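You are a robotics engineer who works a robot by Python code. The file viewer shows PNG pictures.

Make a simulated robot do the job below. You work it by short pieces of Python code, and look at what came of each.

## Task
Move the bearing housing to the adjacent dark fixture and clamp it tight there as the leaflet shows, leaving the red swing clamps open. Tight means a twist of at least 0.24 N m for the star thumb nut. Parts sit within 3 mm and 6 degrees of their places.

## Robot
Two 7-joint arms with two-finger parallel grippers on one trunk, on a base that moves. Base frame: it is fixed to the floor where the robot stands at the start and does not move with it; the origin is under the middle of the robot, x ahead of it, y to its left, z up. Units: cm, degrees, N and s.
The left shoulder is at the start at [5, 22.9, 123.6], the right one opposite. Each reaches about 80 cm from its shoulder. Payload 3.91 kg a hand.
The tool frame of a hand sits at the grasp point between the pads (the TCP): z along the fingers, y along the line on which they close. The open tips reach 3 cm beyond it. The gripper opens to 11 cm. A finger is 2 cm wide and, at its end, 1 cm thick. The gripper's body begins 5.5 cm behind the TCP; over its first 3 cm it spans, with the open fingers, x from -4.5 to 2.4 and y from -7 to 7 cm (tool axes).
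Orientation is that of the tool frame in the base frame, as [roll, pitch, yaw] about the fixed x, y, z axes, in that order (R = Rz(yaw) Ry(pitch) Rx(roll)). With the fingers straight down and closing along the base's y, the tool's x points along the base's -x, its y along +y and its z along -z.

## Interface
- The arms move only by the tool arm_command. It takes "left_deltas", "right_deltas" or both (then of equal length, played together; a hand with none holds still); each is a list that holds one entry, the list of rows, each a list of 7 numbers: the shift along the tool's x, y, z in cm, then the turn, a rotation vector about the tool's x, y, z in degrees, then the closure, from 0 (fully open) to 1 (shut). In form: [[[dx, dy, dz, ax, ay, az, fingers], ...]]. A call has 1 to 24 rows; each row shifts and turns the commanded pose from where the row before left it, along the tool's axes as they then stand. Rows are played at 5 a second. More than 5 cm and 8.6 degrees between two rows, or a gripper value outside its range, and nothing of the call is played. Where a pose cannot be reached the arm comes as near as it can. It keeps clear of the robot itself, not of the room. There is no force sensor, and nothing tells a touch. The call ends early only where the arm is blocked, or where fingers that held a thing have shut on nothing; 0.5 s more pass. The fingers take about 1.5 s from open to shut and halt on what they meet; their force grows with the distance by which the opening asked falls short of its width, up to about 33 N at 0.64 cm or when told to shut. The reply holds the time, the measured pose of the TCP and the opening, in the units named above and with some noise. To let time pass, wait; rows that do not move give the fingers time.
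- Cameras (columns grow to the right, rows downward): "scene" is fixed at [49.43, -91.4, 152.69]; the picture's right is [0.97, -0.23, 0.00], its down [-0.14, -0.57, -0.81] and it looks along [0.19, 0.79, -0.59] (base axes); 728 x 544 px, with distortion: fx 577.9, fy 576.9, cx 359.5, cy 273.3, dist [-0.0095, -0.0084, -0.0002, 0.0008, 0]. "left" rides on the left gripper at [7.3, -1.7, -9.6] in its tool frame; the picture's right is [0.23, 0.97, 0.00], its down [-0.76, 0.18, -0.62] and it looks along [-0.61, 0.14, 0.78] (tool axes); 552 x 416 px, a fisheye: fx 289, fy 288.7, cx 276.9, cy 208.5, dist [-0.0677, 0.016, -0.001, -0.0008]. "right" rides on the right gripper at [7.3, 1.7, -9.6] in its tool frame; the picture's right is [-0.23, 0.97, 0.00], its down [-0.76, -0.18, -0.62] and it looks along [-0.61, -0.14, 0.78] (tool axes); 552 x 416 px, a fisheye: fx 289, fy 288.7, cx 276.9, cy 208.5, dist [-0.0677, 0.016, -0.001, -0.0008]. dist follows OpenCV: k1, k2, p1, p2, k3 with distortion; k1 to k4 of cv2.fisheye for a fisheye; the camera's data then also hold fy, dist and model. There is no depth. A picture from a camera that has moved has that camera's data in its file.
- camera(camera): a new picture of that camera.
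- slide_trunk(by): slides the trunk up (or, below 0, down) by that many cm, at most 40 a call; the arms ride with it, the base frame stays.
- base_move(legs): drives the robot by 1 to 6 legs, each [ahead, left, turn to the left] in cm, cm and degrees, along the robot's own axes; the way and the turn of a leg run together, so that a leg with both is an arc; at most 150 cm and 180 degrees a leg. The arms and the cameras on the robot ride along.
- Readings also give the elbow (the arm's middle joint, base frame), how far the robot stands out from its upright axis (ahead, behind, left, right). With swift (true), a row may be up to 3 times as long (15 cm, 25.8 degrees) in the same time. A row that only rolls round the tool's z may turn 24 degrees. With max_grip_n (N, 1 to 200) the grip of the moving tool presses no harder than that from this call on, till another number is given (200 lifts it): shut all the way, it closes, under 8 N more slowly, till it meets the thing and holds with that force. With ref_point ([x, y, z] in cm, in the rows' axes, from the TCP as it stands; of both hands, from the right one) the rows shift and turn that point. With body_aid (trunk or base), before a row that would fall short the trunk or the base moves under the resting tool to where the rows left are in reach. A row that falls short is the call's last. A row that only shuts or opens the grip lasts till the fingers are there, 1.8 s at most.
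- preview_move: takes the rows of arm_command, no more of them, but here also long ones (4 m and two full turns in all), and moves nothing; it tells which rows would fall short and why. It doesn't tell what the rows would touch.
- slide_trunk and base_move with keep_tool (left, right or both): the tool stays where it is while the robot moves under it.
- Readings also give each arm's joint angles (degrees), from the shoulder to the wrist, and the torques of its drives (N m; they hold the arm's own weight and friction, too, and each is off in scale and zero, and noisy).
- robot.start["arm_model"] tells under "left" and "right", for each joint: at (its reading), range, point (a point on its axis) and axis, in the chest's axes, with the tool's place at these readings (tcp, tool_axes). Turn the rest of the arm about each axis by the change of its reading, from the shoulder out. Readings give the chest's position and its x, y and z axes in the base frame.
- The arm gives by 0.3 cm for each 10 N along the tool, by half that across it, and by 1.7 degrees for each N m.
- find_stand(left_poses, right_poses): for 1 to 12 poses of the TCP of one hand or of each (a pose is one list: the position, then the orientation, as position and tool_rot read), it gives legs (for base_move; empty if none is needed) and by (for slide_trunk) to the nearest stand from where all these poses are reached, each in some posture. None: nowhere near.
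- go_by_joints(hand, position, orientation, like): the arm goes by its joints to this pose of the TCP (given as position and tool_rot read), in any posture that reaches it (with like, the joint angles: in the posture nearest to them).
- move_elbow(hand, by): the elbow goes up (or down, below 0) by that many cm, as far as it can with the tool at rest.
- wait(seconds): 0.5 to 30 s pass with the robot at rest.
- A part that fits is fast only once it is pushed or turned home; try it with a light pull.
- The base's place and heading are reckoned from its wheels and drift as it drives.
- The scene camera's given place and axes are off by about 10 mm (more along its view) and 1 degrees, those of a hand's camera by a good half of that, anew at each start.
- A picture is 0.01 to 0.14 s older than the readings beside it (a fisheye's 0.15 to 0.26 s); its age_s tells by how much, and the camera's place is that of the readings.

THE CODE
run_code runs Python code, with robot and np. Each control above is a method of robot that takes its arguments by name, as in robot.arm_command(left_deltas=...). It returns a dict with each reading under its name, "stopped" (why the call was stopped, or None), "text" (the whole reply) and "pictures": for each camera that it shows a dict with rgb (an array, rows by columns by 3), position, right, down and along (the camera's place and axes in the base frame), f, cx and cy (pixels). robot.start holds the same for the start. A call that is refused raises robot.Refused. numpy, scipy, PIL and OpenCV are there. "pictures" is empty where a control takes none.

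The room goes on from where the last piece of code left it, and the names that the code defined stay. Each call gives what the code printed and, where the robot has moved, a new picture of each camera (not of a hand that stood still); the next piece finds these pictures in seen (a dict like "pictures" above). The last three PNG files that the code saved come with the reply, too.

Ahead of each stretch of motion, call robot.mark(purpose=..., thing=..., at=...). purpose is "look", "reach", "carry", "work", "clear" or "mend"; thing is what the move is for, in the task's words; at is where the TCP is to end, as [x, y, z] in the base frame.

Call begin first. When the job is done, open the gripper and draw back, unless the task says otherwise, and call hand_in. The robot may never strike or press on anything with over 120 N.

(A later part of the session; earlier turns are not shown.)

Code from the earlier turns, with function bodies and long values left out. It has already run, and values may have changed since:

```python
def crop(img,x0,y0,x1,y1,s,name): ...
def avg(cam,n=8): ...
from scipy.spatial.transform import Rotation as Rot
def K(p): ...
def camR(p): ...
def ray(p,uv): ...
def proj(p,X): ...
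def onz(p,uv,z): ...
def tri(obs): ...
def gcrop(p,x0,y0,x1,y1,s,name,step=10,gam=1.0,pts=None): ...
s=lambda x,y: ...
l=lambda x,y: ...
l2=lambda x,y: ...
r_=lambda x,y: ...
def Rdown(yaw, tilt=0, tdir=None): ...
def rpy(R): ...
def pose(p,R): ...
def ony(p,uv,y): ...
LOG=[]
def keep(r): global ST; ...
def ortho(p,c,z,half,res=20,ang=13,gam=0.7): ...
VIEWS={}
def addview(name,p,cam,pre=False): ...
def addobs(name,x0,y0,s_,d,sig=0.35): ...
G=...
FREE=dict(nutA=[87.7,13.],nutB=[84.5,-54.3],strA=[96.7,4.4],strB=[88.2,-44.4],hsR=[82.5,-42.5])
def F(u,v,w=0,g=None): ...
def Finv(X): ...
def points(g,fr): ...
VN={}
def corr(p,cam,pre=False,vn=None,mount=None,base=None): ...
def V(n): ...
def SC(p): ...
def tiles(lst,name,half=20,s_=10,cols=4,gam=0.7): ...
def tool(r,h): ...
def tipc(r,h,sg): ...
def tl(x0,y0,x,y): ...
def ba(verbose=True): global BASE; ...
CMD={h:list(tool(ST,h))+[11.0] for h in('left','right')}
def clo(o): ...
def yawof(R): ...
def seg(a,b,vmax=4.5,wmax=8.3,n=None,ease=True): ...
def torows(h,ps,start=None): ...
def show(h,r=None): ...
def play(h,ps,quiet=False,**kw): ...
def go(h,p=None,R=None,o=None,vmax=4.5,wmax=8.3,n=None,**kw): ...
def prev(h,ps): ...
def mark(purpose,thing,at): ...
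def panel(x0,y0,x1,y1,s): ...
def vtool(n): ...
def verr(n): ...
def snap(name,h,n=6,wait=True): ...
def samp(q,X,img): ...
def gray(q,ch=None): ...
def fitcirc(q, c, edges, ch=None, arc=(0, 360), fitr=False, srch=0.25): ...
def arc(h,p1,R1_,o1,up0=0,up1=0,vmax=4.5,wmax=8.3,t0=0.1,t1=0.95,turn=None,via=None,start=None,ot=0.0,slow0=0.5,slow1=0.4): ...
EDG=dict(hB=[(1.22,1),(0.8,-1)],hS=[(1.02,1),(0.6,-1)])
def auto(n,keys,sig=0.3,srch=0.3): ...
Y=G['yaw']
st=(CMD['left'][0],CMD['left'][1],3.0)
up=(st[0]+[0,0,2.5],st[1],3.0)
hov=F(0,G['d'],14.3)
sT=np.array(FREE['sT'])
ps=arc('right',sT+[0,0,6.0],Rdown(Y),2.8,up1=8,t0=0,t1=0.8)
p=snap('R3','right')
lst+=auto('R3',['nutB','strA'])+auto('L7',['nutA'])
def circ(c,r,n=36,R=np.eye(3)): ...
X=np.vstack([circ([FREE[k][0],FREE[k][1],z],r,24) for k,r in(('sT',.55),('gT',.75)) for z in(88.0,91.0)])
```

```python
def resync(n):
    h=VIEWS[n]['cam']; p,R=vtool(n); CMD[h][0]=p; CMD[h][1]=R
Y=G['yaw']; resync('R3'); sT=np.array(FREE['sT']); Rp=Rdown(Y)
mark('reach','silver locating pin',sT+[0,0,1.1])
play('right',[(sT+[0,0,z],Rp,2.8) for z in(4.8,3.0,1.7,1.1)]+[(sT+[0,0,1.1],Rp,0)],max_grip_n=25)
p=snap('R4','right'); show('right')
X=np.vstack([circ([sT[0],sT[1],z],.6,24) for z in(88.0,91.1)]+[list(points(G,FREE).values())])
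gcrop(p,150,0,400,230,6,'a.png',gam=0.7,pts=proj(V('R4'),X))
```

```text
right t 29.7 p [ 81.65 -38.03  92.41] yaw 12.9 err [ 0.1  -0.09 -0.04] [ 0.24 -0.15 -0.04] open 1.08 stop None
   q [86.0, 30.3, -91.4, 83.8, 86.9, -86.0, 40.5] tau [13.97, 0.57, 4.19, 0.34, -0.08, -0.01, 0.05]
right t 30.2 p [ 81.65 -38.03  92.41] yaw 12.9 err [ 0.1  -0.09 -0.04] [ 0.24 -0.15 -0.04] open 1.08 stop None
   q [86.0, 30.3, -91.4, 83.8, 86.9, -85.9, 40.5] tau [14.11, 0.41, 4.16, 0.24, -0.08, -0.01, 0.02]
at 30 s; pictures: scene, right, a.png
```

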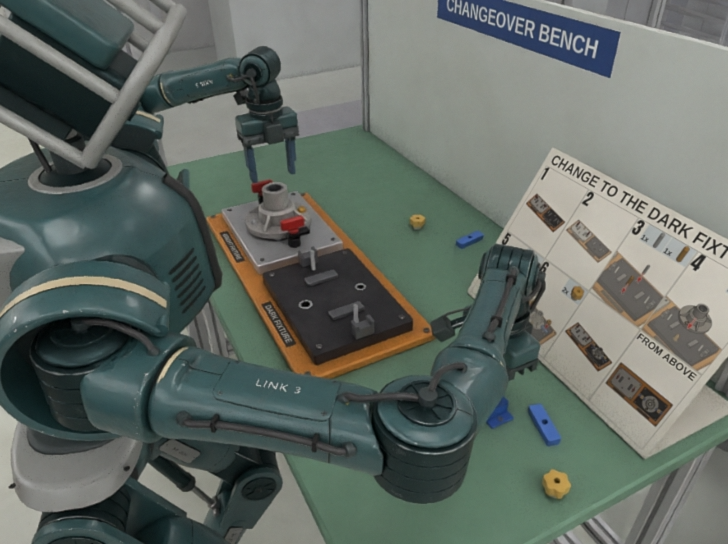

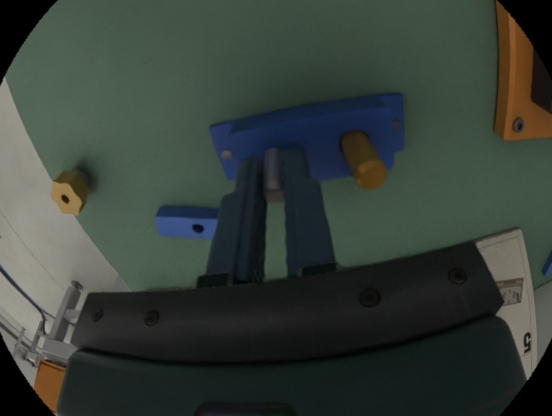

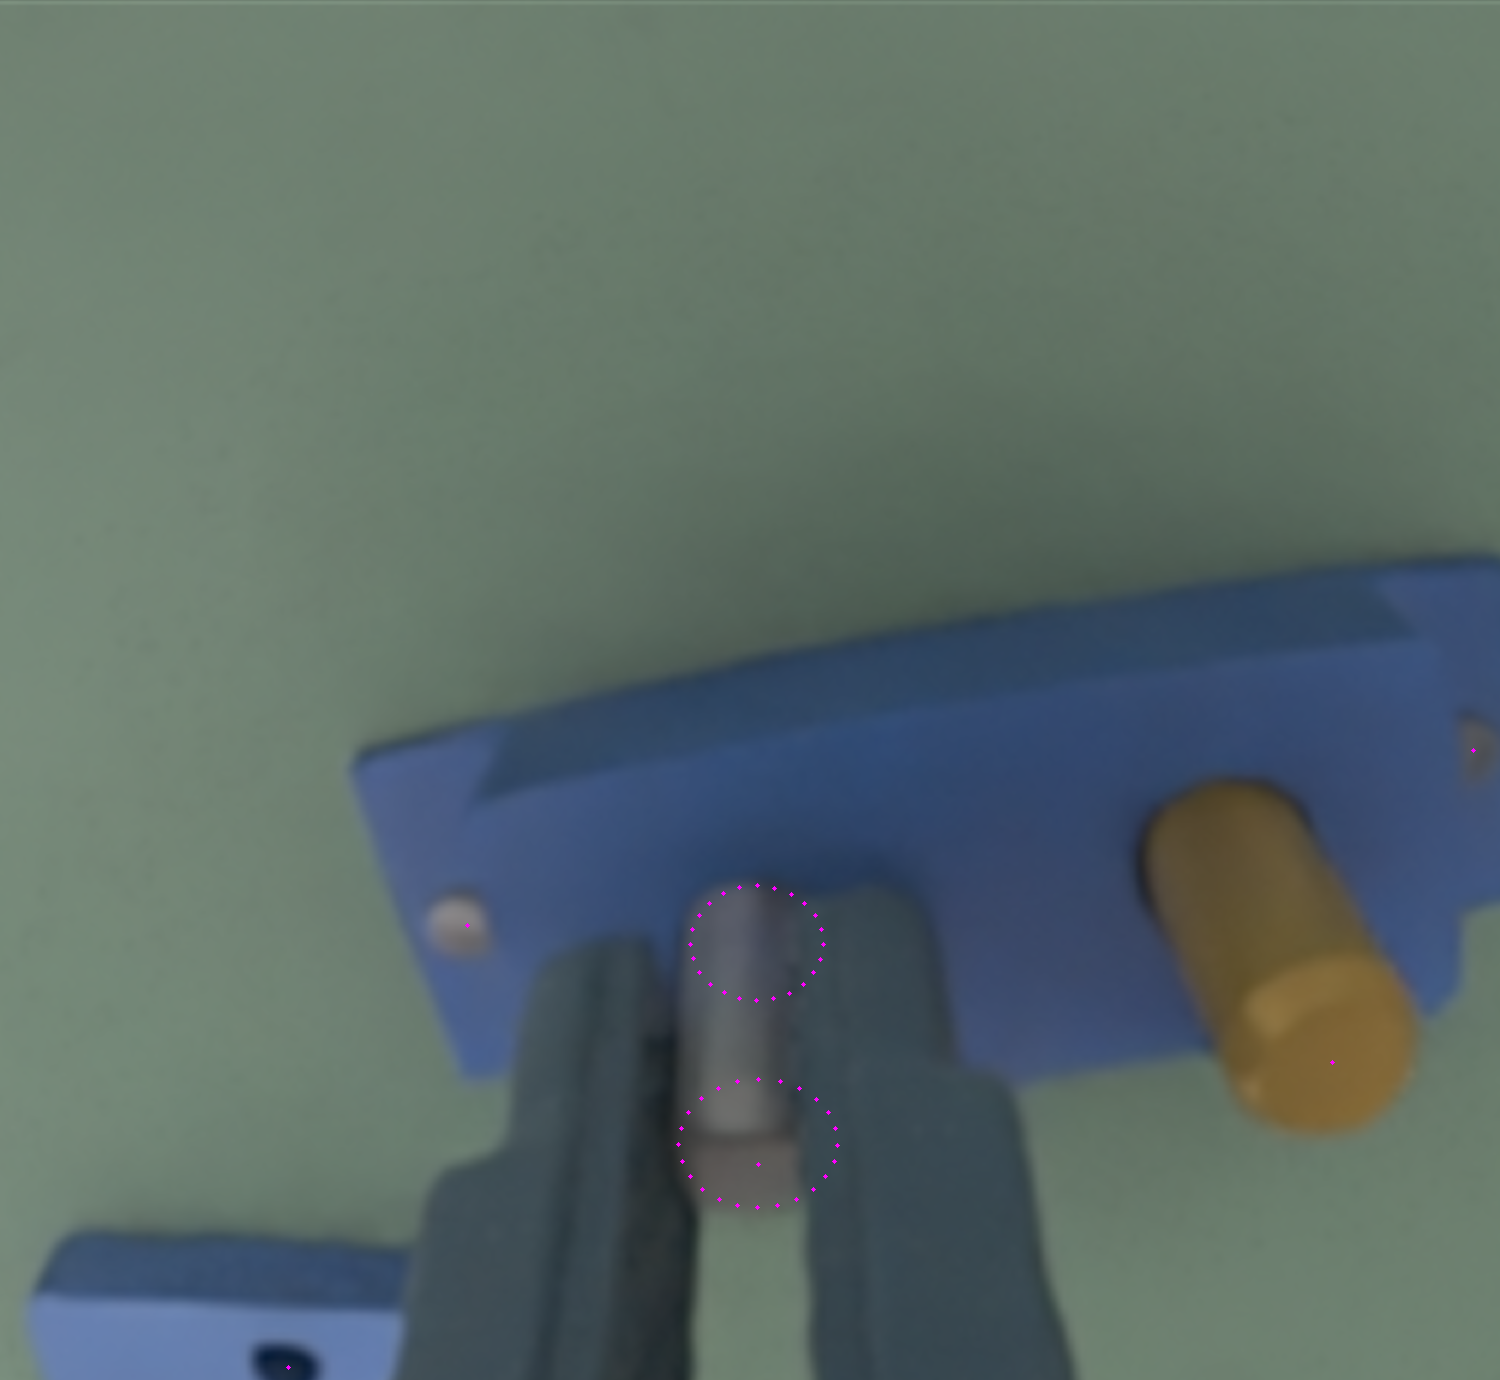

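```python
addobs('R4',150,0,6,dict(hsR=(459,925),gT=(1328,1064)),0.4)
lst=auto('R4',['oFR','nutB','strB']); ba(1); verr('R4')
p4,R4=vtool('R4'); pinT=R4.T@(np.array(FREE['sT'])-p4); pinA=R4.T@[0,0,-1.]; print('pin top in tool',pinT,pinA*57.3)
st=(CMD['right'][0]+[0,0,3.0],Rp,0)
hov=F(G['h'],0,7.8)
ps=[(CMD['right'][0]+[0,0,1.0],Rp,0),st]+arc('right',hov,Rp,0,up0=10,up1=5,start=st,slow0=0.7,slow1=0.3)
print(np.array([Finv(p_)-[0,0,6.3] for p_,R_,o_ in ps]).T)
mark('carry','silver locating pin',F(G['h'],0,4)); play('right',ps)
p=snap('R5','right'); show('right'); S5=avg('scene',6)
lst=auto('R5',['hB','dFL','dFR','oFR']); ba(1); verr('R5')
def T2W(n,X): p,R=vtool(n); return p+np.array(X)@R.T
X=np.vstack([T2W('R5',circ(pinT+pinA*z,.55,24)) for z in(0.25,4.75)]+[list(points(G,FREE).values())]+[circ(F(G['h'],0,0),1.02)])
gcrop(p,200,70,360,220,9,'a.png',gam=0.6,pts=proj(V('R5'),X))
gcrop(S5,320,230,400,310,14,'b.png',gam=0.7,pts=proj(SC(S5),X))
```

```text
x=63.84(0.03) y=-9.99(0.03) yaw=12.94(0.06) z=89.86(0.07) d=28.00(0.03) a=7.65(0.01) b=11.15(0.01) h=5.39(0.01) s=9.06(0.03) sh=4.24(0.05) oN=10.98(0.03) oF=11.03(0.03) ob=27.93(0.03) oz=-2.15(0.03) hh=8.76(0.06) c=9.12(0.14) ch=5.83(0.17) zt=86.01(0.10) nh=2.41(0.07) sth=1.00(0.07) scz=0.15(0.03) pw=0.95(0.02) pz=3.00(0.04) po=0.08(0.02)
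{'nutA': [87.73, 13.93], 'nutB': [83.93, -53.54], 'strA': [96.8, 5.51], 'strB': [87.82, -43.54], 'hsR': [82.23, -40.91], 'hsL': [79.9, -30.7], 'gT': [80.54, -33.69, 91.4], 'sT': [81.55, -37.95, 91.35]}
scene [ 0.79 -1.52  0.14  0.1  -0.63  1.15] [0.17 0.11 0.12 0.06 0.09 0.08]
left [ 0.22  0.38 -0.59 -0.33  0.34  0.13] [0.03 0.04 0.06 0.09 0.07 0.07]
right [-0.08 -0.42  0.03 -0.81  0.56 -0.43] [0.03 0.04 0.07 0.1  0.09 0.07]
base [ 0.16  0.1  -0.2 ] cost 151 243
R4 5 rms 0.10 [0.   0.03 0.01 0.02 0.   0.03] {}
R4 seen-cmd [ 0.1  -0.06 -0.03] [ 0.26 -0.15 -0.01] fix [ 11.09 -31.29   2.56] yaw-Y -0.01
pin top in tool [0.09 0.07 1.07] [ 0.2  -0.22 57.3 ]
[[ 11.01  11.01  10.81  10.15   9.37   8.58   7.78   6.99   6.21   5.49   5.39]
 [-31.2  -31.2  -30.13 -26.41 -22.12 -17.71 -13.29  -8.88  -4.55  -0.59   0.  ]
 [ -2.71  -0.71   2.17   4.53   5.59   5.99   5.94   5.5    4.58   2.67   1.5 ]]
right t 32.8 p [69.06 -8.85 97.8 ] yaw 12.9 err [-0.03 -0.06  0.14] [ 0.34 -0.13 -0.04] open 1.08 stop None
   q [92.2, -12.0, -90.5, 73.2, 92.1, -89.5, 72.0] tau [12.02, 0.82, 4.14, -0.01, -0.11, 0.11, 0.02]
right t 33.3 p [69.06 -8.89 97.81] yaw 12.9 err [-0.03 -0.1   0.15] [ 0.24 -0.15 -0.04] open 1.08 stop None
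   q [92.2, -11.9, -90.5, 73.2, 92.2, -89.5, 71.9] tau [12.58, 0.9, 4.11, -0.25, -0.08, -0.04, 0.02]
x=63.84(0.03) y=-9.99(0.02) yaw=12.93(0.06) z=89.89(0.07) d=28.00(0.03) a=7.66(0.01) b=11.14(0.01) h=5.41(0.01) s=9.05(0.03) sh=4.23(0.05) oN=10.97(0.03) oF=11.06(0.03) ob=27.91(0.03) oz=-2.17(0.03) hh=8.75(0.06) c=9.12(0.14) ch=5.82(0.17) zt=86.04(0.10) nh=2.39(0.07) sth=1.00(0.07) scz=0.14(0.03) pw=0.96(0.02) pz=3.00(0.04) po=0.08(0.02)
{'nutA': [87.75, 13.92], 'nutB': [83.93, -53.51], 'strA': [96.83, 5.57], 'strB': [87.81, -43.52], 'hsR': [82.23, -40.89], 'hsL': [79.9, -30.7], 'gT': [80.55, -33.7, 91.42], 'sT': [81.55, -37.95, 91.38]}
scene [ 0.72 -1.54  0.16  0.11 -0.59  1.12] [0.16 0.11 0.12 0.06 0.09 0.08]
left [ 0.23  0.37 -0.61 -0.37  0.33  0.14] [0.03 0.04 0.06 0.09 0.07 0.07]
right [-0.11 -0.42  0.06 -0.81  0.66 -0.41] [0.03 0.04 0.07 0.1  0.08 0.07]
base [ 0.15  0.09 -0.21] cost 200 251
R5 4 rms 0.65 [-0.04 -0.02 -0.13  0.09  0.04  0.16] {'dFL': [1.4, -0.4], 'oFR': [-0.8, -0.2]}
R5 seen-cmd [-0.07 -0.13  0.02] [ 0.33 -0.11  0.12] fix [ 5.29 -0.11  7.78] yaw-Y 0.14
at 33 s; pictures: scene, right, a.png, b.png
```

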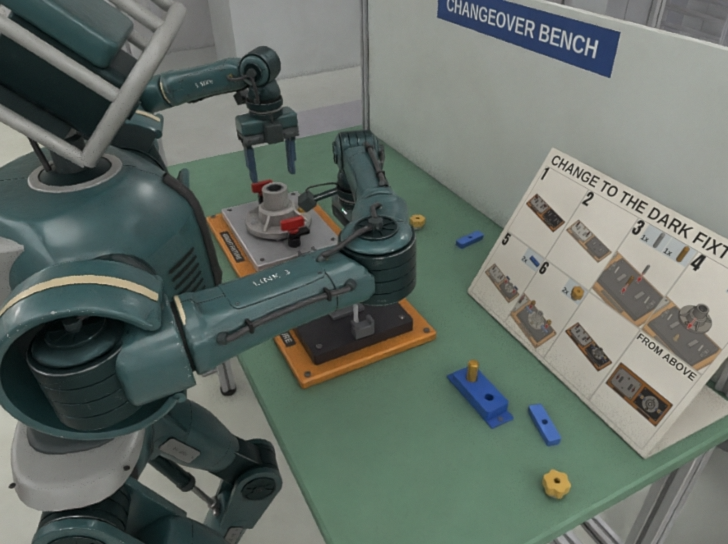

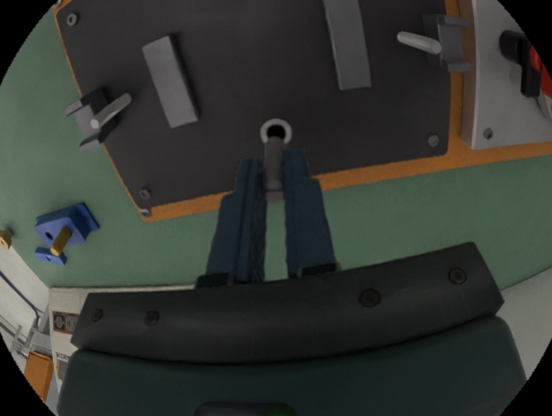

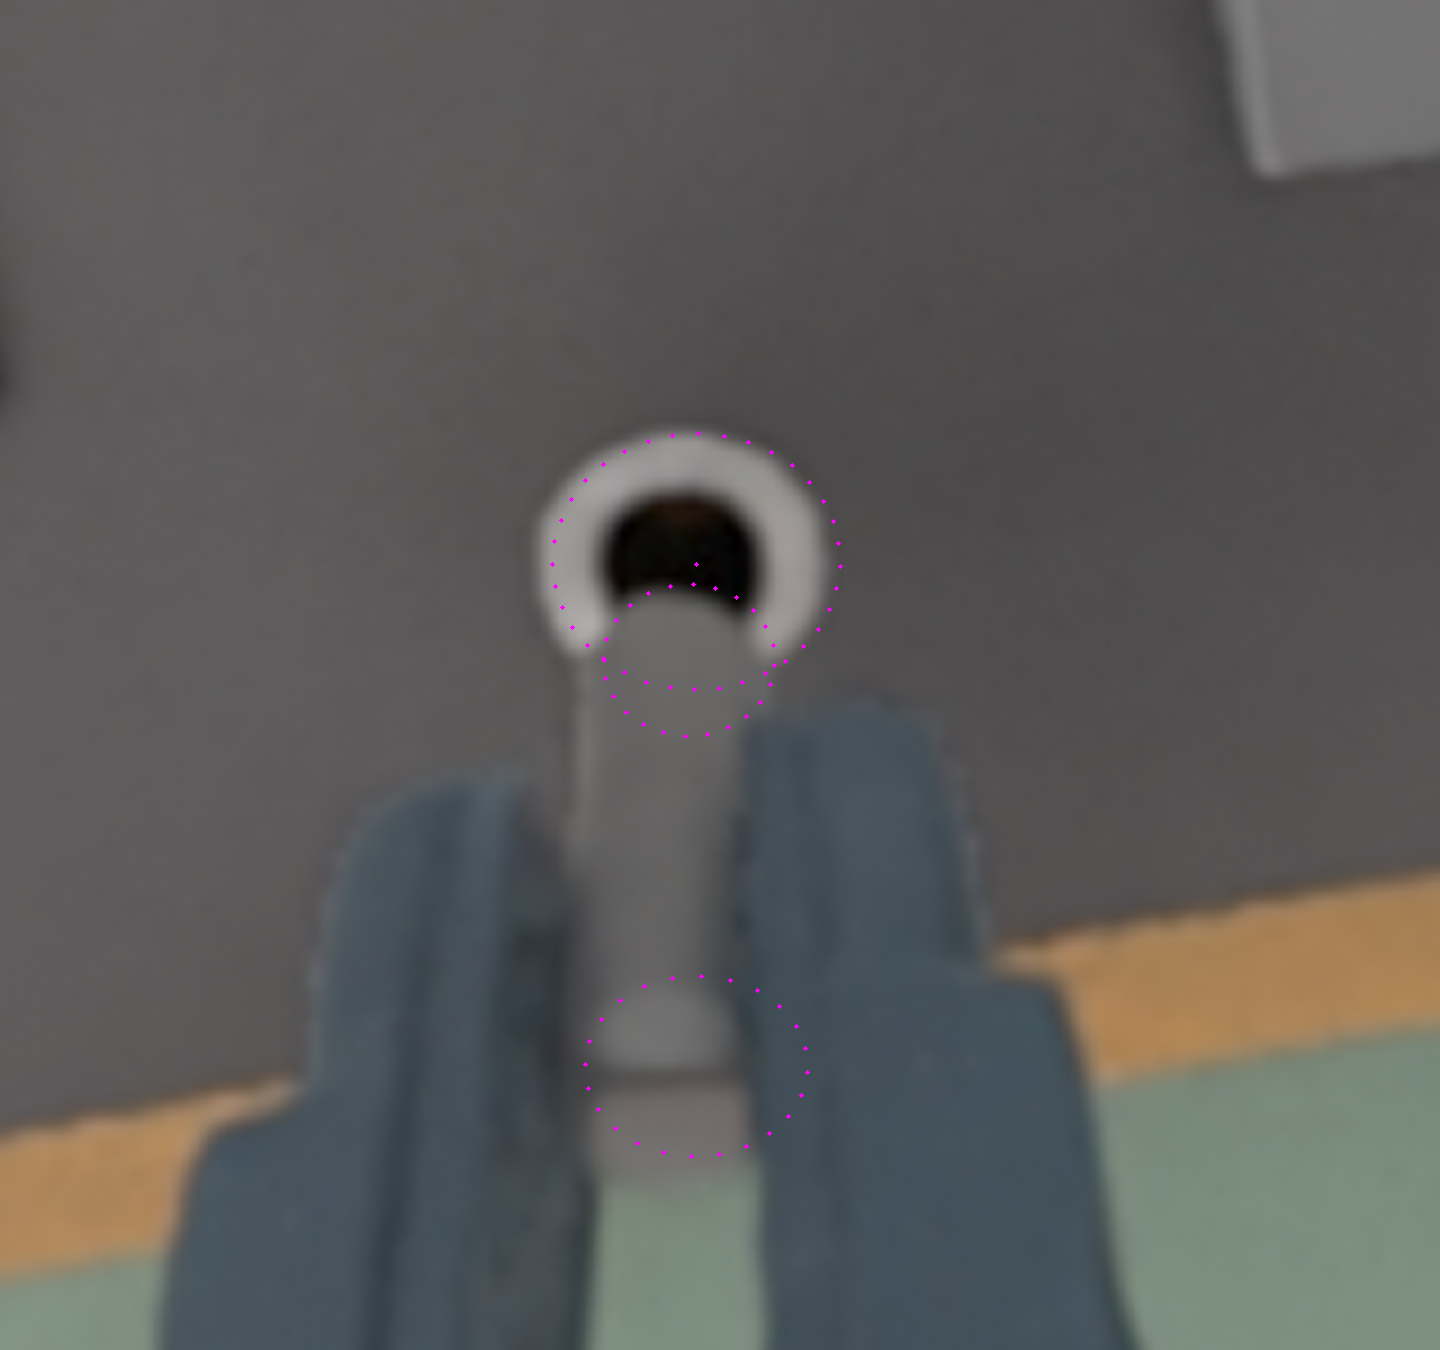

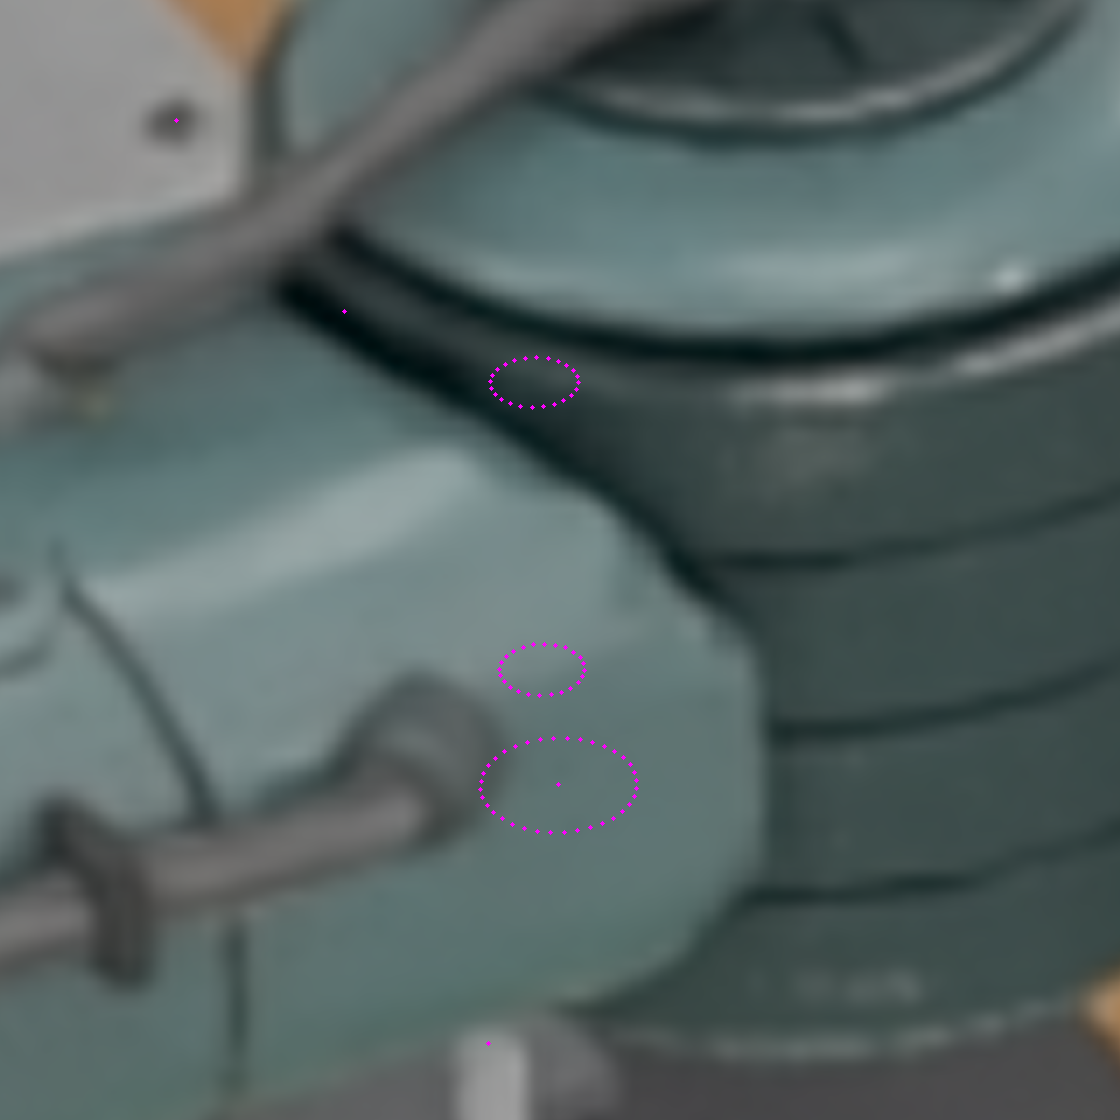

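```python
VIEWS['R5']['obs']={}; VN.pop('R5'); ba(False)
lst=auto('R5',['dFL','dFR','bFR','dNR'])
q=V('R5'); c,_,_=fitcirc(q,F(G['h'],0,0),EDG['hS'],arc=(Y+180-125,Y+180+125)); uv=proj(q,c)[0]; VIEWS['R5']['obs']['hS']=(uv,0.15); lst.append((q,uv,[uv],'hS'))
ba(1); verr('R5'); q=V('R5'); Pn=points(G,FREE)
for k in('sLt','sRt','sLb','sRb'):
    uv=proj(q,Pn[k]); lst.append((q,uv[0],np.vstack([uv,proj(q,circ(Pn[k],.4,16))]),k))
tiles(lst,'b.png',half=15,s_=10,cols=5)
p4,R4=vtool('R4'); pinT=R4.T@(np.array(FREE['sT'])-p4); print(pinT); pinT[1]=0
X=np.vstack([T2W('R5',circ(pinT+[0,0,z],r,24)) for z,r in((0,.45),(0.2,.58),(4.6,.58))]+[list(points(G,FREE).values())]+[circ(F(G['h'],0,0),1.02)])
gcrop(q,230,100,330,220,11,'a.png',gam=0.6,pts=proj(V('R5'),X))
```

```text
x=63.84(0.03) y=-10.00(0.02) yaw=12.91(0.05) z=89.87(0.07) d=28.00(0.03) a=7.65(0.01) b=11.15(0.01) h=5.38(0.01) s=9.05(0.03) sh=4.25(0.05) oN=10.97(0.03) oF=11.02(0.03) ob=27.92(0.03) oz=-2.14(0.03) hh=8.78(0.06) c=9.12(0.14) ch=5.85(0.17) zt=86.03(0.10) nh=2.41(0.07) sth=0.99(0.07) scz=0.17(0.02) pw=0.96(0.02) pz=3.00(0.04) po=0.09(0.02)
{'nutA': [87.74, 13.9], 'nutB': [83.9, -53.54], 'strA': [96.79, 5.48], 'strB': [87.79, -43.54], 'hsR': [82.21, -40.91], 'hsL': [79.88, -30.71], 'gT': [80.52, -33.7, 91.42], 'sT': [81.53, -37.96, 91.37]}
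scene [ 0.75 -1.47  0.19  0.13 -0.62  1.18] [0.16 0.11 0.12 0.06 0.09 0.08]
left [ 0.22  0.39 -0.61 -0.32  0.34  0.15] [0.03 0.04 0.06 0.09 0.07 0.07]
right [-0.08 -0.4   0.01 -0.75  0.56 -0.4 ] [0.03 0.04 0.07 0.09 0.08 0.07]
base [ 0.19  0.09 -0.2 ] cost 176 253
R5 5 rms 0.37 [-0.1   0.07 -0.03  0.06  0.11  0.  ] {'dFL': [-0.5, -0.8]}
R5 seen-cmd [-0.13 -0.03  0.13] [ 0.3  -0.04 -0.04] fix [5.25 0.01 7.91] yaw-Y -0.01
[0.11 0.07 1.05]
at 33 s; pictures: b.png, a.png
```

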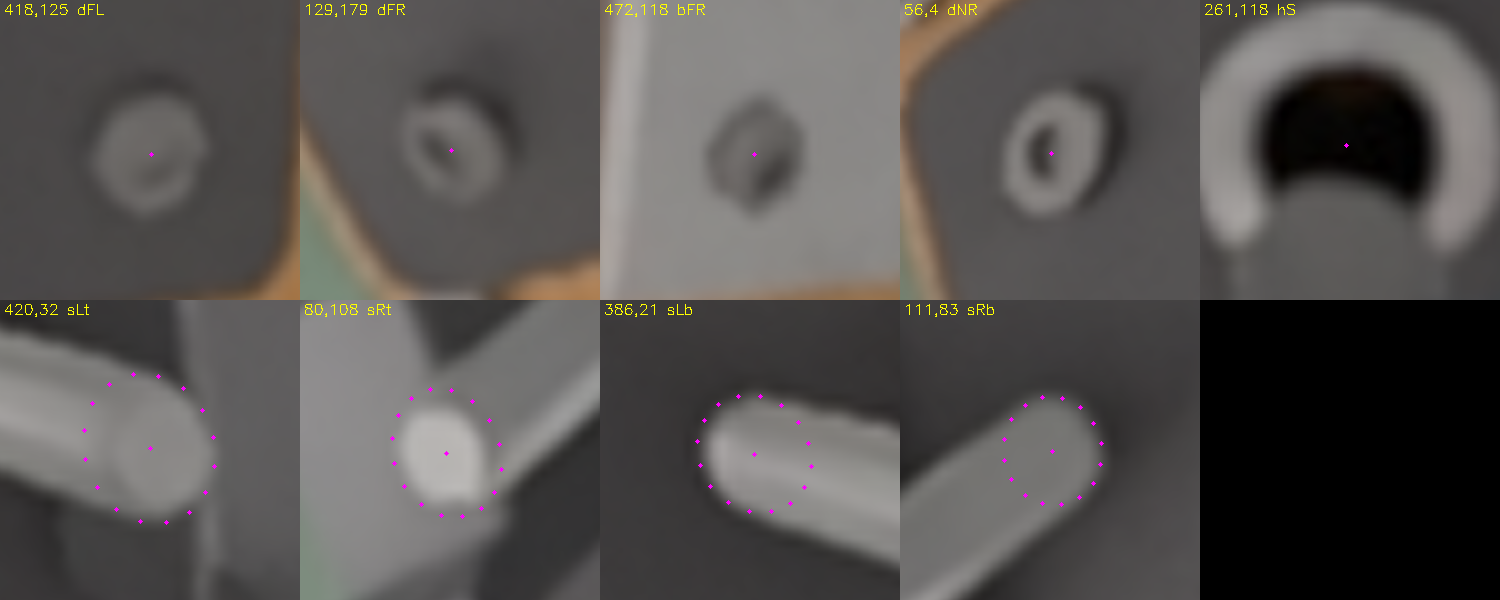

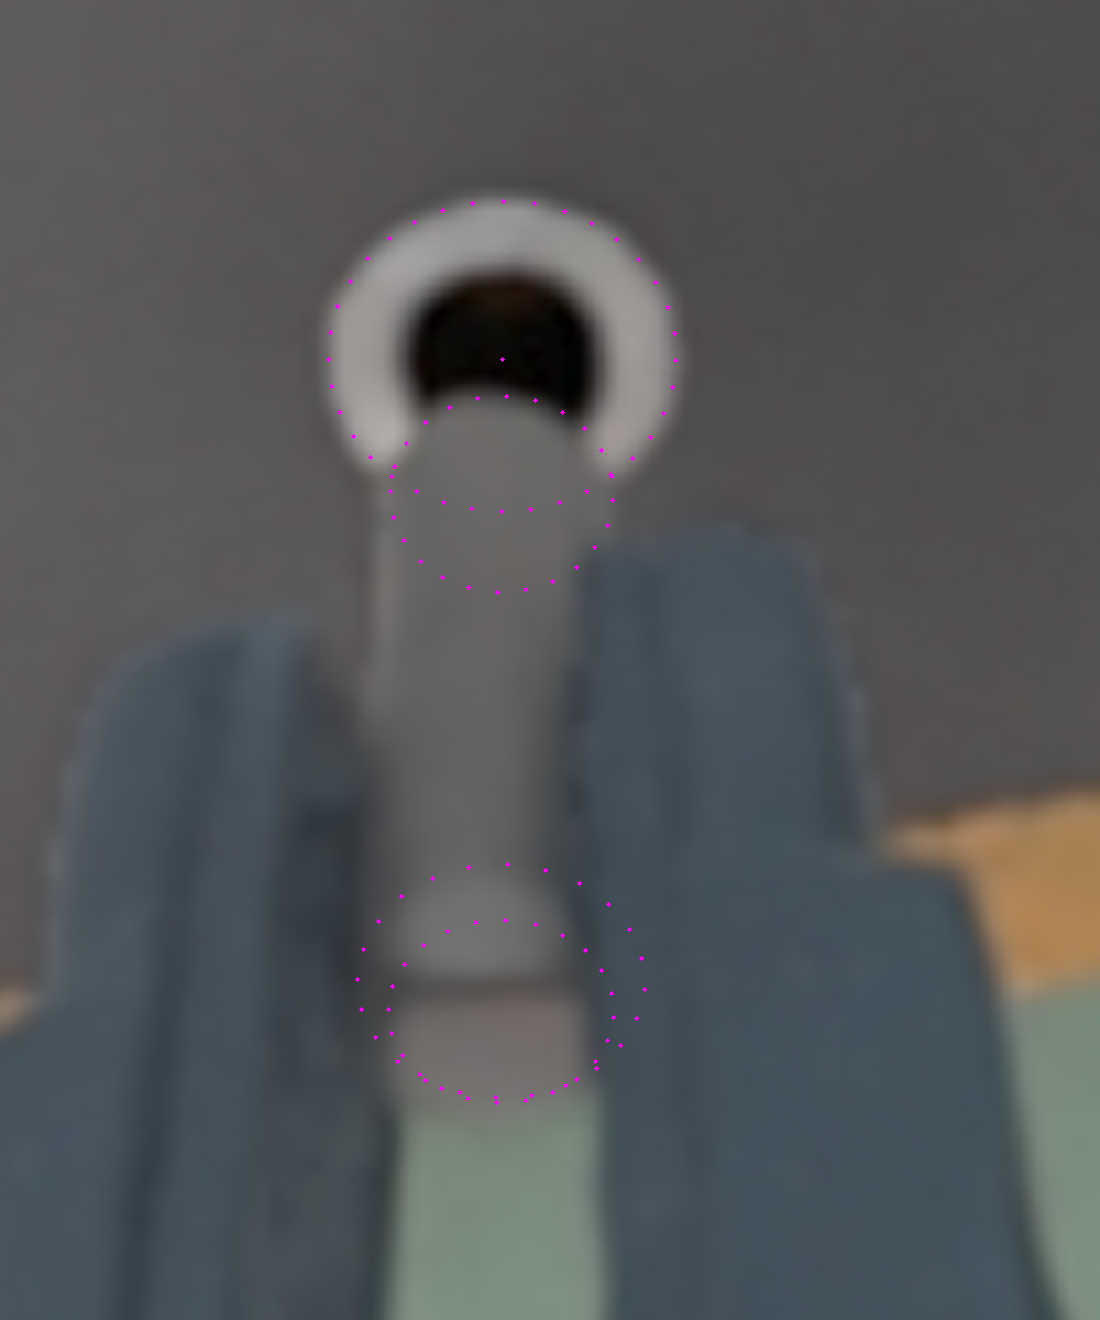

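```python
AM=robot.start['arm_model']
def fk(h,q):
    m=AM[h]; R=np.eye(3); t=np.zeros(3); ax=[];pt=[]
    for i in range(7):
        a=np.array(m['axis'][i]); c=np.array(m['point'][i]); ax.append(R@a); pt.append(R@c+t)
        Q=Rot.from_rotvec(a*np.radians(q[i]-m['at'][i])).as_matrix(); t=R@(c-Q@c)+t; R=R@Q
    return R@np.array(m['tcp'])+t,R@np.array(m['tool_axes']).T,np.array(ax),np.array(pt)
def force(h,ref,r=None):
    r=r or ST; p,R,ax,pt=fk(h,r[h+'_joint angles']); p=p+R[:,2]*3; J=np.cross(ax,p-pt)/100
    d=np.array(r[h+'_joint torques'])-np.mean([x[h+'_joint torques'] for x in ref],0); w=1/np.array([.7,.7,.3,.3,.1,.1,.1])
    return np.linalg.lstsq(J*w[:,None],d*w,rcond=None)[0]  # force that the hand exerts
resync('R5'); Rk=CMD['right'][1]; off=Rk@np.array([0.08,-0.03,6.0]); off[2]=0
def at_(z): return F(G['h'],0,z)-off
ref=LOG[-2:]
play('right',[(at_(z),Rk,0) for z in(7.1,6.5,6.1,5.8,5.5)]); print('F',force('right',ref))
```

```text
right t 34.8 p [69.11 -8.94 95.39] yaw 13.1 err [-0.04 -0.16  0.02] [-0.15  0.28  0.2 ] open 1.08 stop None
   q [89.6, -12.1, -92.2, 72.5, 90.4, -87.7, 71.5] tau [12.41, 1.14, 3.76, -0.4, -0.6, 0.16, 0.05]
F [ 2.05  0.44 -1.2 ]
at 35 s; pictures: scene, right
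```

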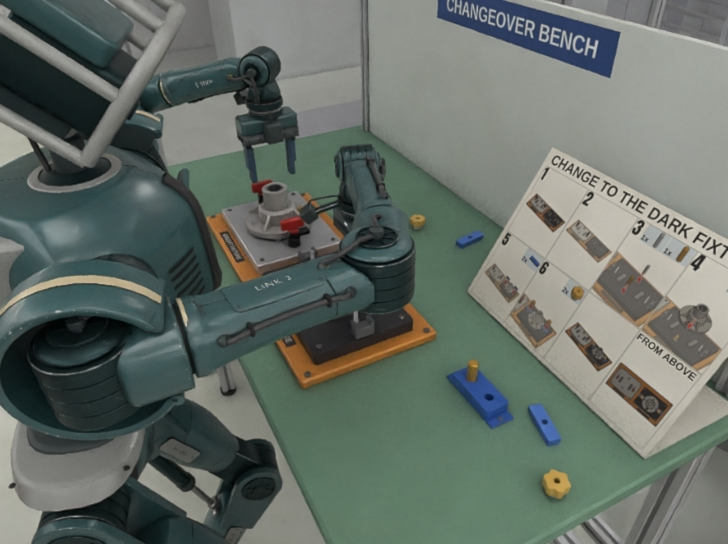

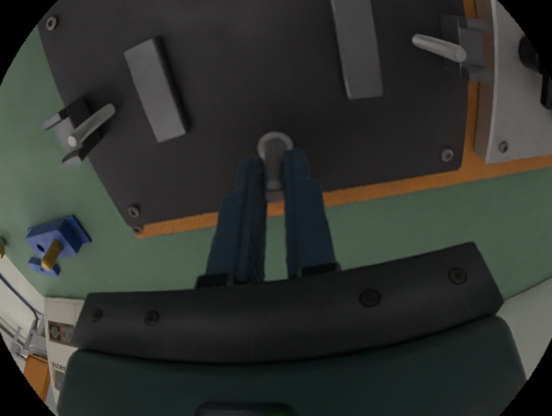

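```python
mark('work','silver locating pin',at_(3.7))
play('right',[(at_(z),Rk,0) for z in(4.9,4.3,3.9,3.7)]); f=force('right',ref); print('F',f)
z=3.7
while f[2]>-7 and z>3.3:
    z-=0.25; play('right',[(at_(z),Rk,0)]); f=force('right',ref); print(z,'F',f)
p=snap('R6','right')
gcrop(p,230,100,330,220,9,'a.png',gam=0.6,pts=proj(V('R6'),np.vstack([T2W('R6',circ(pinT+[0,0,z],r,24)) for z,r in((0,.45),(0.2,.58))])))
```

```text
right t 35.8 p [69.1  -8.81 93.81] yaw 13.0 err [-0.05 -0.03  0.24] [-0.13  0.18  0.1 ] open 1.08 stop None
   q [88.1, -12.3, -93.3, 72.2, 89.2, -86.5, 71.4] tau [10.32, 1.19, 2.45, -0.65, -0.69, 0.06, 0.05]
F [ 2.36  0.06 -5.71]
right t 36.2 p [69.1  -8.82 93.81] yaw 12.9 err [-0.05 -0.04  0.49] [-0.16 -0.13 -0.  ] open 1.08 stop None
   q [88.0, -12.2, -93.3, 72.3, 89.1, -86.5, 71.4] tau [8.48, 0.93, 1.54, -0.89, -0.7, 0.26, 0.02]
3.45 F [ 2.57  1.01 -9.8 ]
at 37 s; pictures: scene, right, a.png
```

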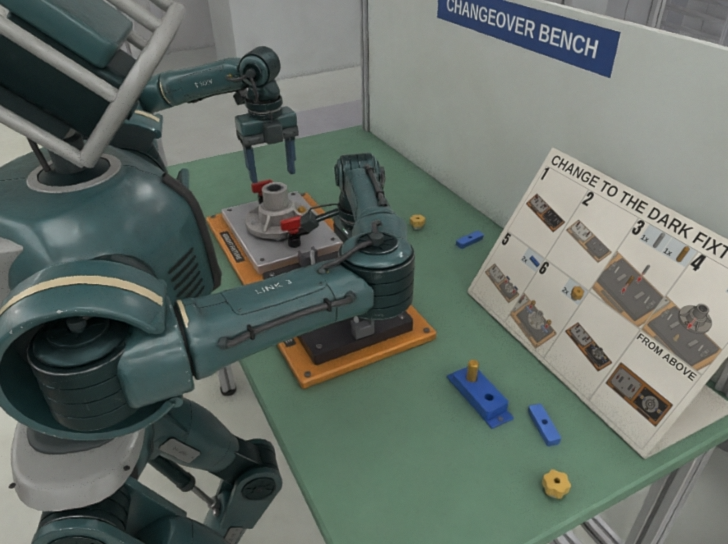

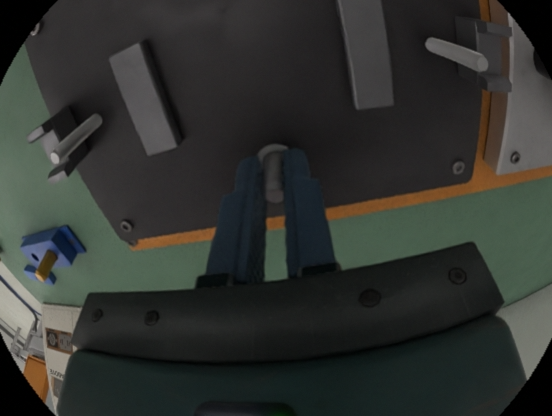

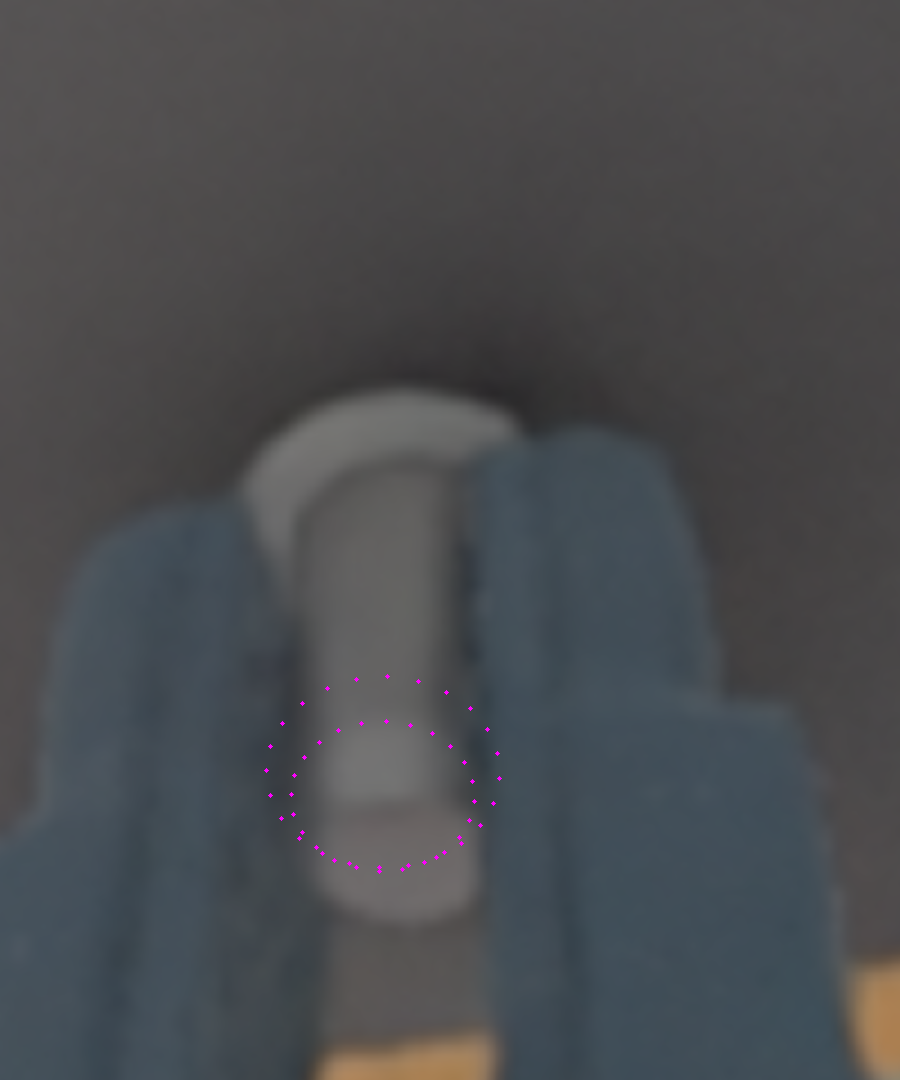

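```python
lst=auto('R6',['dFL','dFR','bFR']); 
addobs('R5',420,32,10,dict(sLt=(163,153)),0.3); addobs('R5',80,108,10,dict(sRt=(142,154)),0.3)
ba(1); verr('R6')
for n in('S0','L6','L7','L2','L5'):
    X=np.vstack([circ(F(G['h'],G['d'],z),r,16) for z,r in((2.9,.45),(1.7,1.0))]); uv=proj(V(n),X); lst.append((V(n),uv.mean(0),uv,n))
for n in('L7','L5'):
    X=np.vstack([circ(F(-G['h'],G['d'],z),r,16) for z,r in((2.9,.3),(1.7,.65))]); uv=proj(V(n),X); lst.append((V(n),uv.mean(0),uv,n))
Pn=points(G,FREE); q=V('R6')
for k in('sLt','sRt'):
    uv=proj(q,Pn[k]); lst.append((q,uv[0],np.vstack([uv,proj(q,circ(Pn[k],.3,16))]),k))
tiles(lst,'b.png',half=20,s_=10,cols=4)
X=np.vstack([circ(F(G['h'],0,z),r,24) for z,r in((3.0,.45),(2.8,.58),(0,1.02),(0,.6))])
gcrop(q,240,130,310,210,12,'a.png',gam=0.6,pts=proj(q,X))
```

```text
x=63.85(0.03) y=-9.99(0.02) yaw=12.90(0.05) z=89.90(0.07) d=27.99(0.03) a=7.64(0.01) b=11.16(0.01) h=5.37(0.01) s=9.08(0.02) sh=4.27(0.03) oN=10.97(0.03) oF=11.01(0.03) ob=27.92(0.03) oz=-2.14(0.03) hh=8.78(0.06) c=9.12(0.14) ch=5.84(0.17) zt=86.07(0.10) nh=2.40(0.07) sth=0.99(0.07) scz=0.17(0.02) pw=0.96(0.02) pz=3.00(0.04) po=0.10(0.02)
{'nutA': [87.75, 13.9], 'nutB': [83.88, -53.51], 'strA': [96.79, 5.49], 'strB': [87.76, -43.53], 'hsR': [82.19, -40.9], 'hsL': [79.87, -30.71], 'gT': [80.51, -33.7, 91.45], 'sT': [81.52, -37.96, 91.41]}
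scene [ 0.72 -1.45  0.24  0.15 -0.62  1.18] [0.16 0.11 0.12 0.06 0.09 0.08]
left [ 0.22  0.4  -0.63 -0.31  0.34  0.17] [0.03 0.04 0.06 0.09 0.07 0.07]
right [-0.09 -0.41 -0.   -0.75  0.6  -0.37] [0.03 0.04 0.06 0.09 0.07 0.06]
base [ 0.21  0.1  -0.2 ] cost 206 263
R6 3 rms 0.57 [-0.11 -0.03 -0.05  0.07  0.05 -0.02] {'dFL': [-0.5, -0.9], 'bFR': [0.7, 0.6]}
R6 seen-cmd [-0.16 -0.07  0.44] [ 0.01 -0.07 -0.02] fix [ 5.26 -0.04  3.86] yaw-Y -0.02
at 37 s; pictures: b.png, a.png
```

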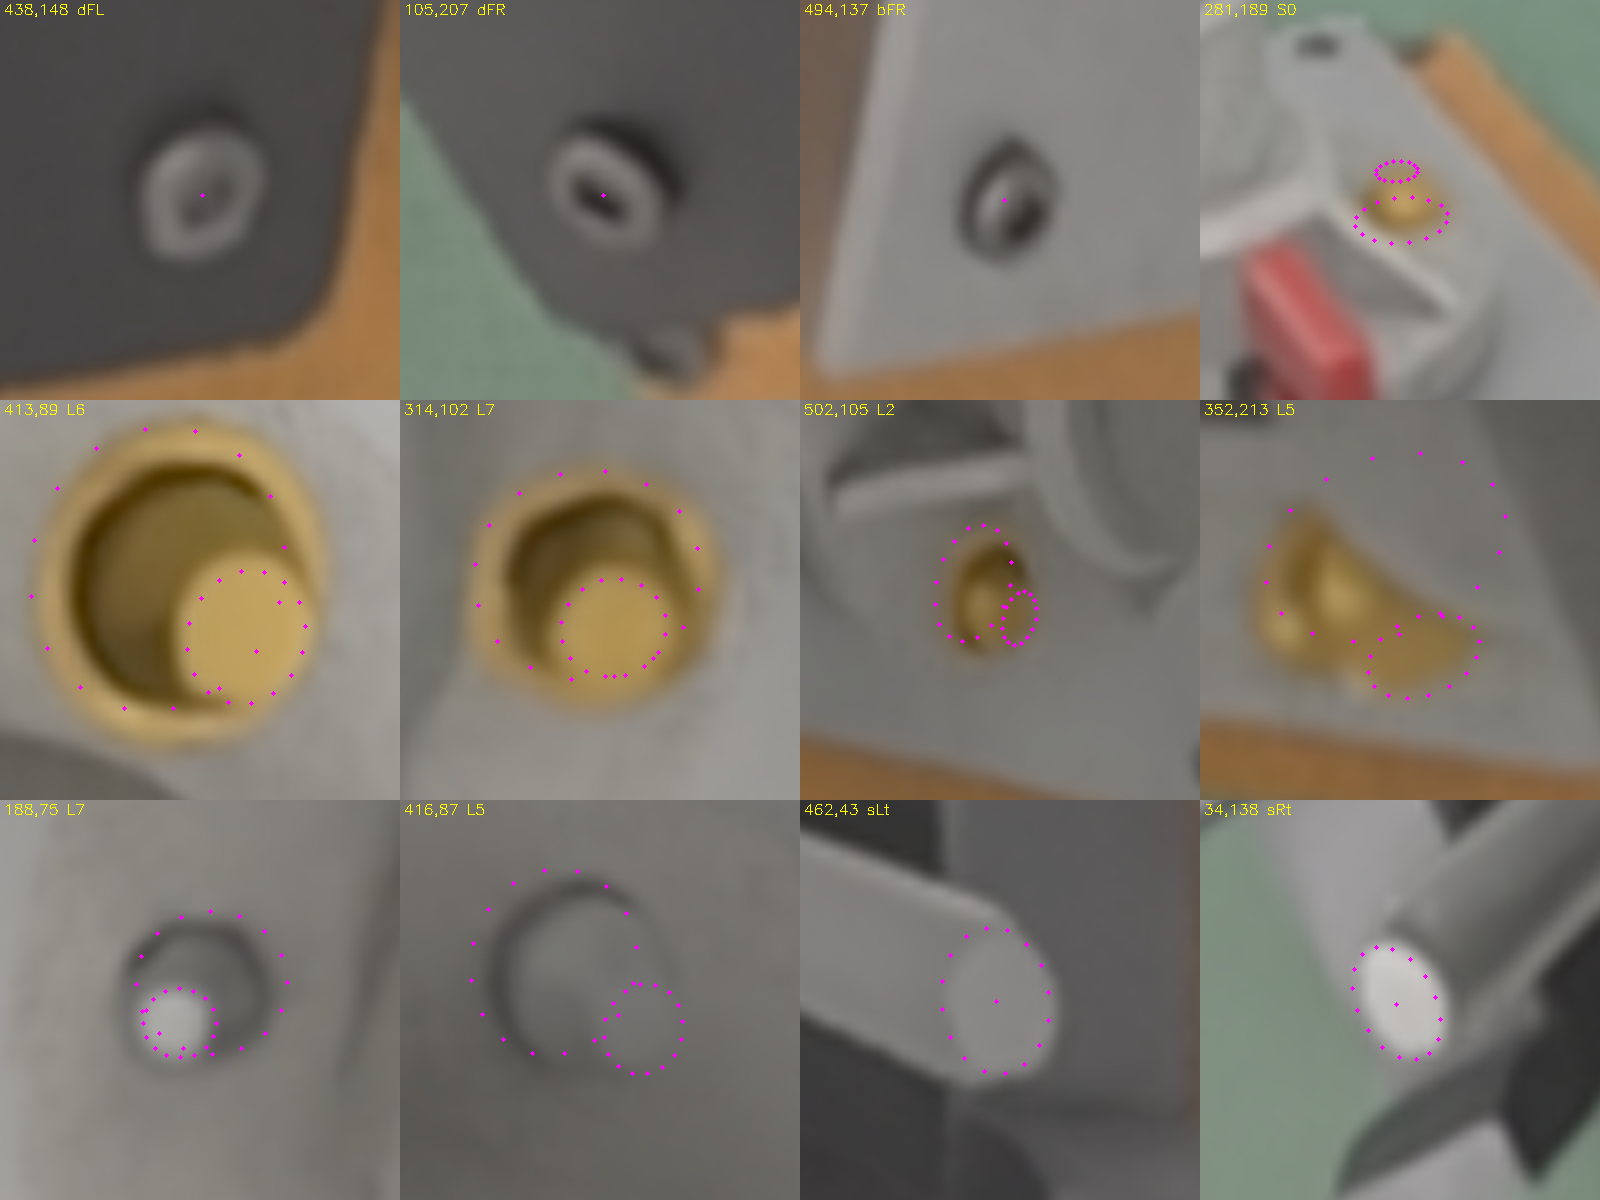

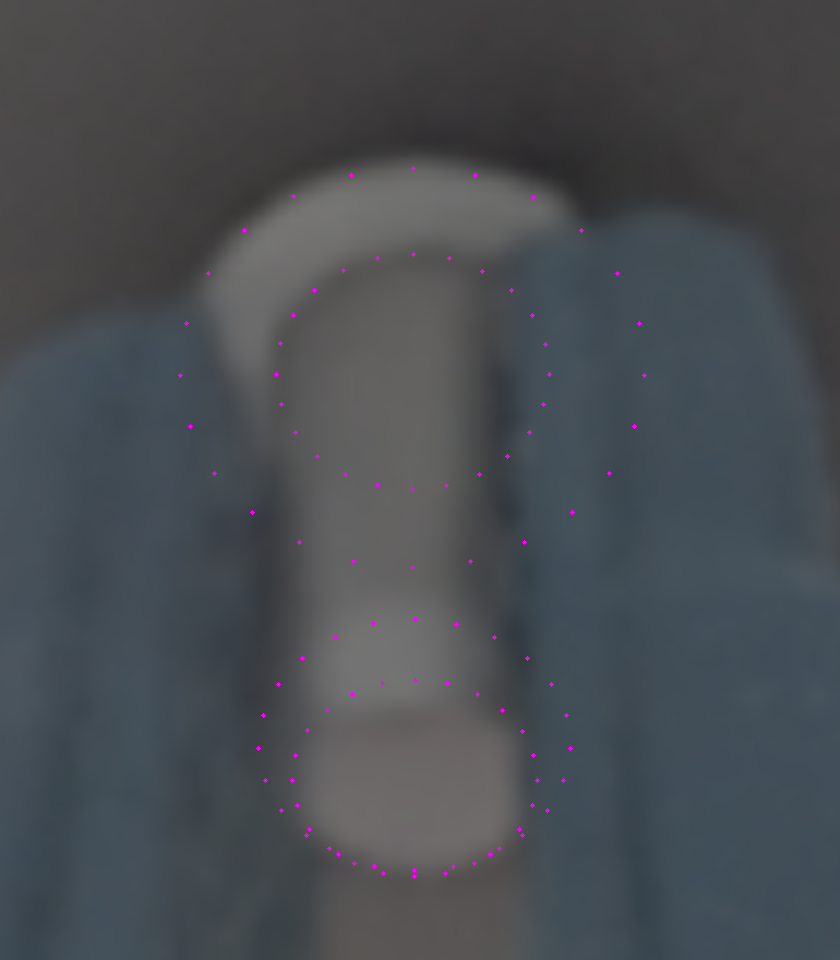

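```python
base=CMD['right'][0].copy()
play('right',[(base+[0,0,-0.2],Rk,0),(base+[0,0,-0.4],Rk,0)],max_grip_n=200); print('F',force('right',ref))
play('right',[(base+[0,0,0.2],Rk,0),(base+[0,0,0.7],Rk,0)]); print('F',force('right',ref))
p=snap('R7','right'); show('right'); print('F',force('right',ref))
tiles([(V(n),(275,170)) for n in('R5','R6','R7')],'a.png',half=42,s_=6,cols=3,gam=.6)
```

```text
right t 37.3 p [69.1  -8.82 93.8 ] yaw 12.9 err [-0.05 -0.04  0.88] [-0.04 -0.21 -0.  ] open 1.08 stop None
   q [87.9, -12.2, -93.2, 72.3, 88.9, -86.4, 71.4] tau [5.94, 0.67, -0.23, -0.98, -0.72, 0.44, 0.06]
F [  2.74   1.93 -16.53]
right t 38.0 p [69.09 -8.65 93.94] yaw 13.1 err [-0.06  0.13 -0.08] [-0.13  0.18  0.2 ] open 1.08 stop None
   q [88.1, -12.2, -92.9, 72.4, 89.1, -86.9, 71.4] tau [13.2, 1.12, 4.06, -1.02, -0.61, -0.13, 0.0]
F [ 2.24 -0.86  0.8 ]
right t 38.5 p [69.09 -8.65 93.96] yaw 13.1 err [-0.06  0.13 -0.06] [-0.13  0.18  0.2 ] open 1.08 stop None
   q [88.1, -12.2, -93.0, 72.4, 89.1, -86.8, 71.4] tau [13.19, 0.99, 3.96, -0.78, -0.63, -0.18, 0.03]
F [ 2.14 -1.06  0.66]
at 39 s; pictures: scene, a.png
```

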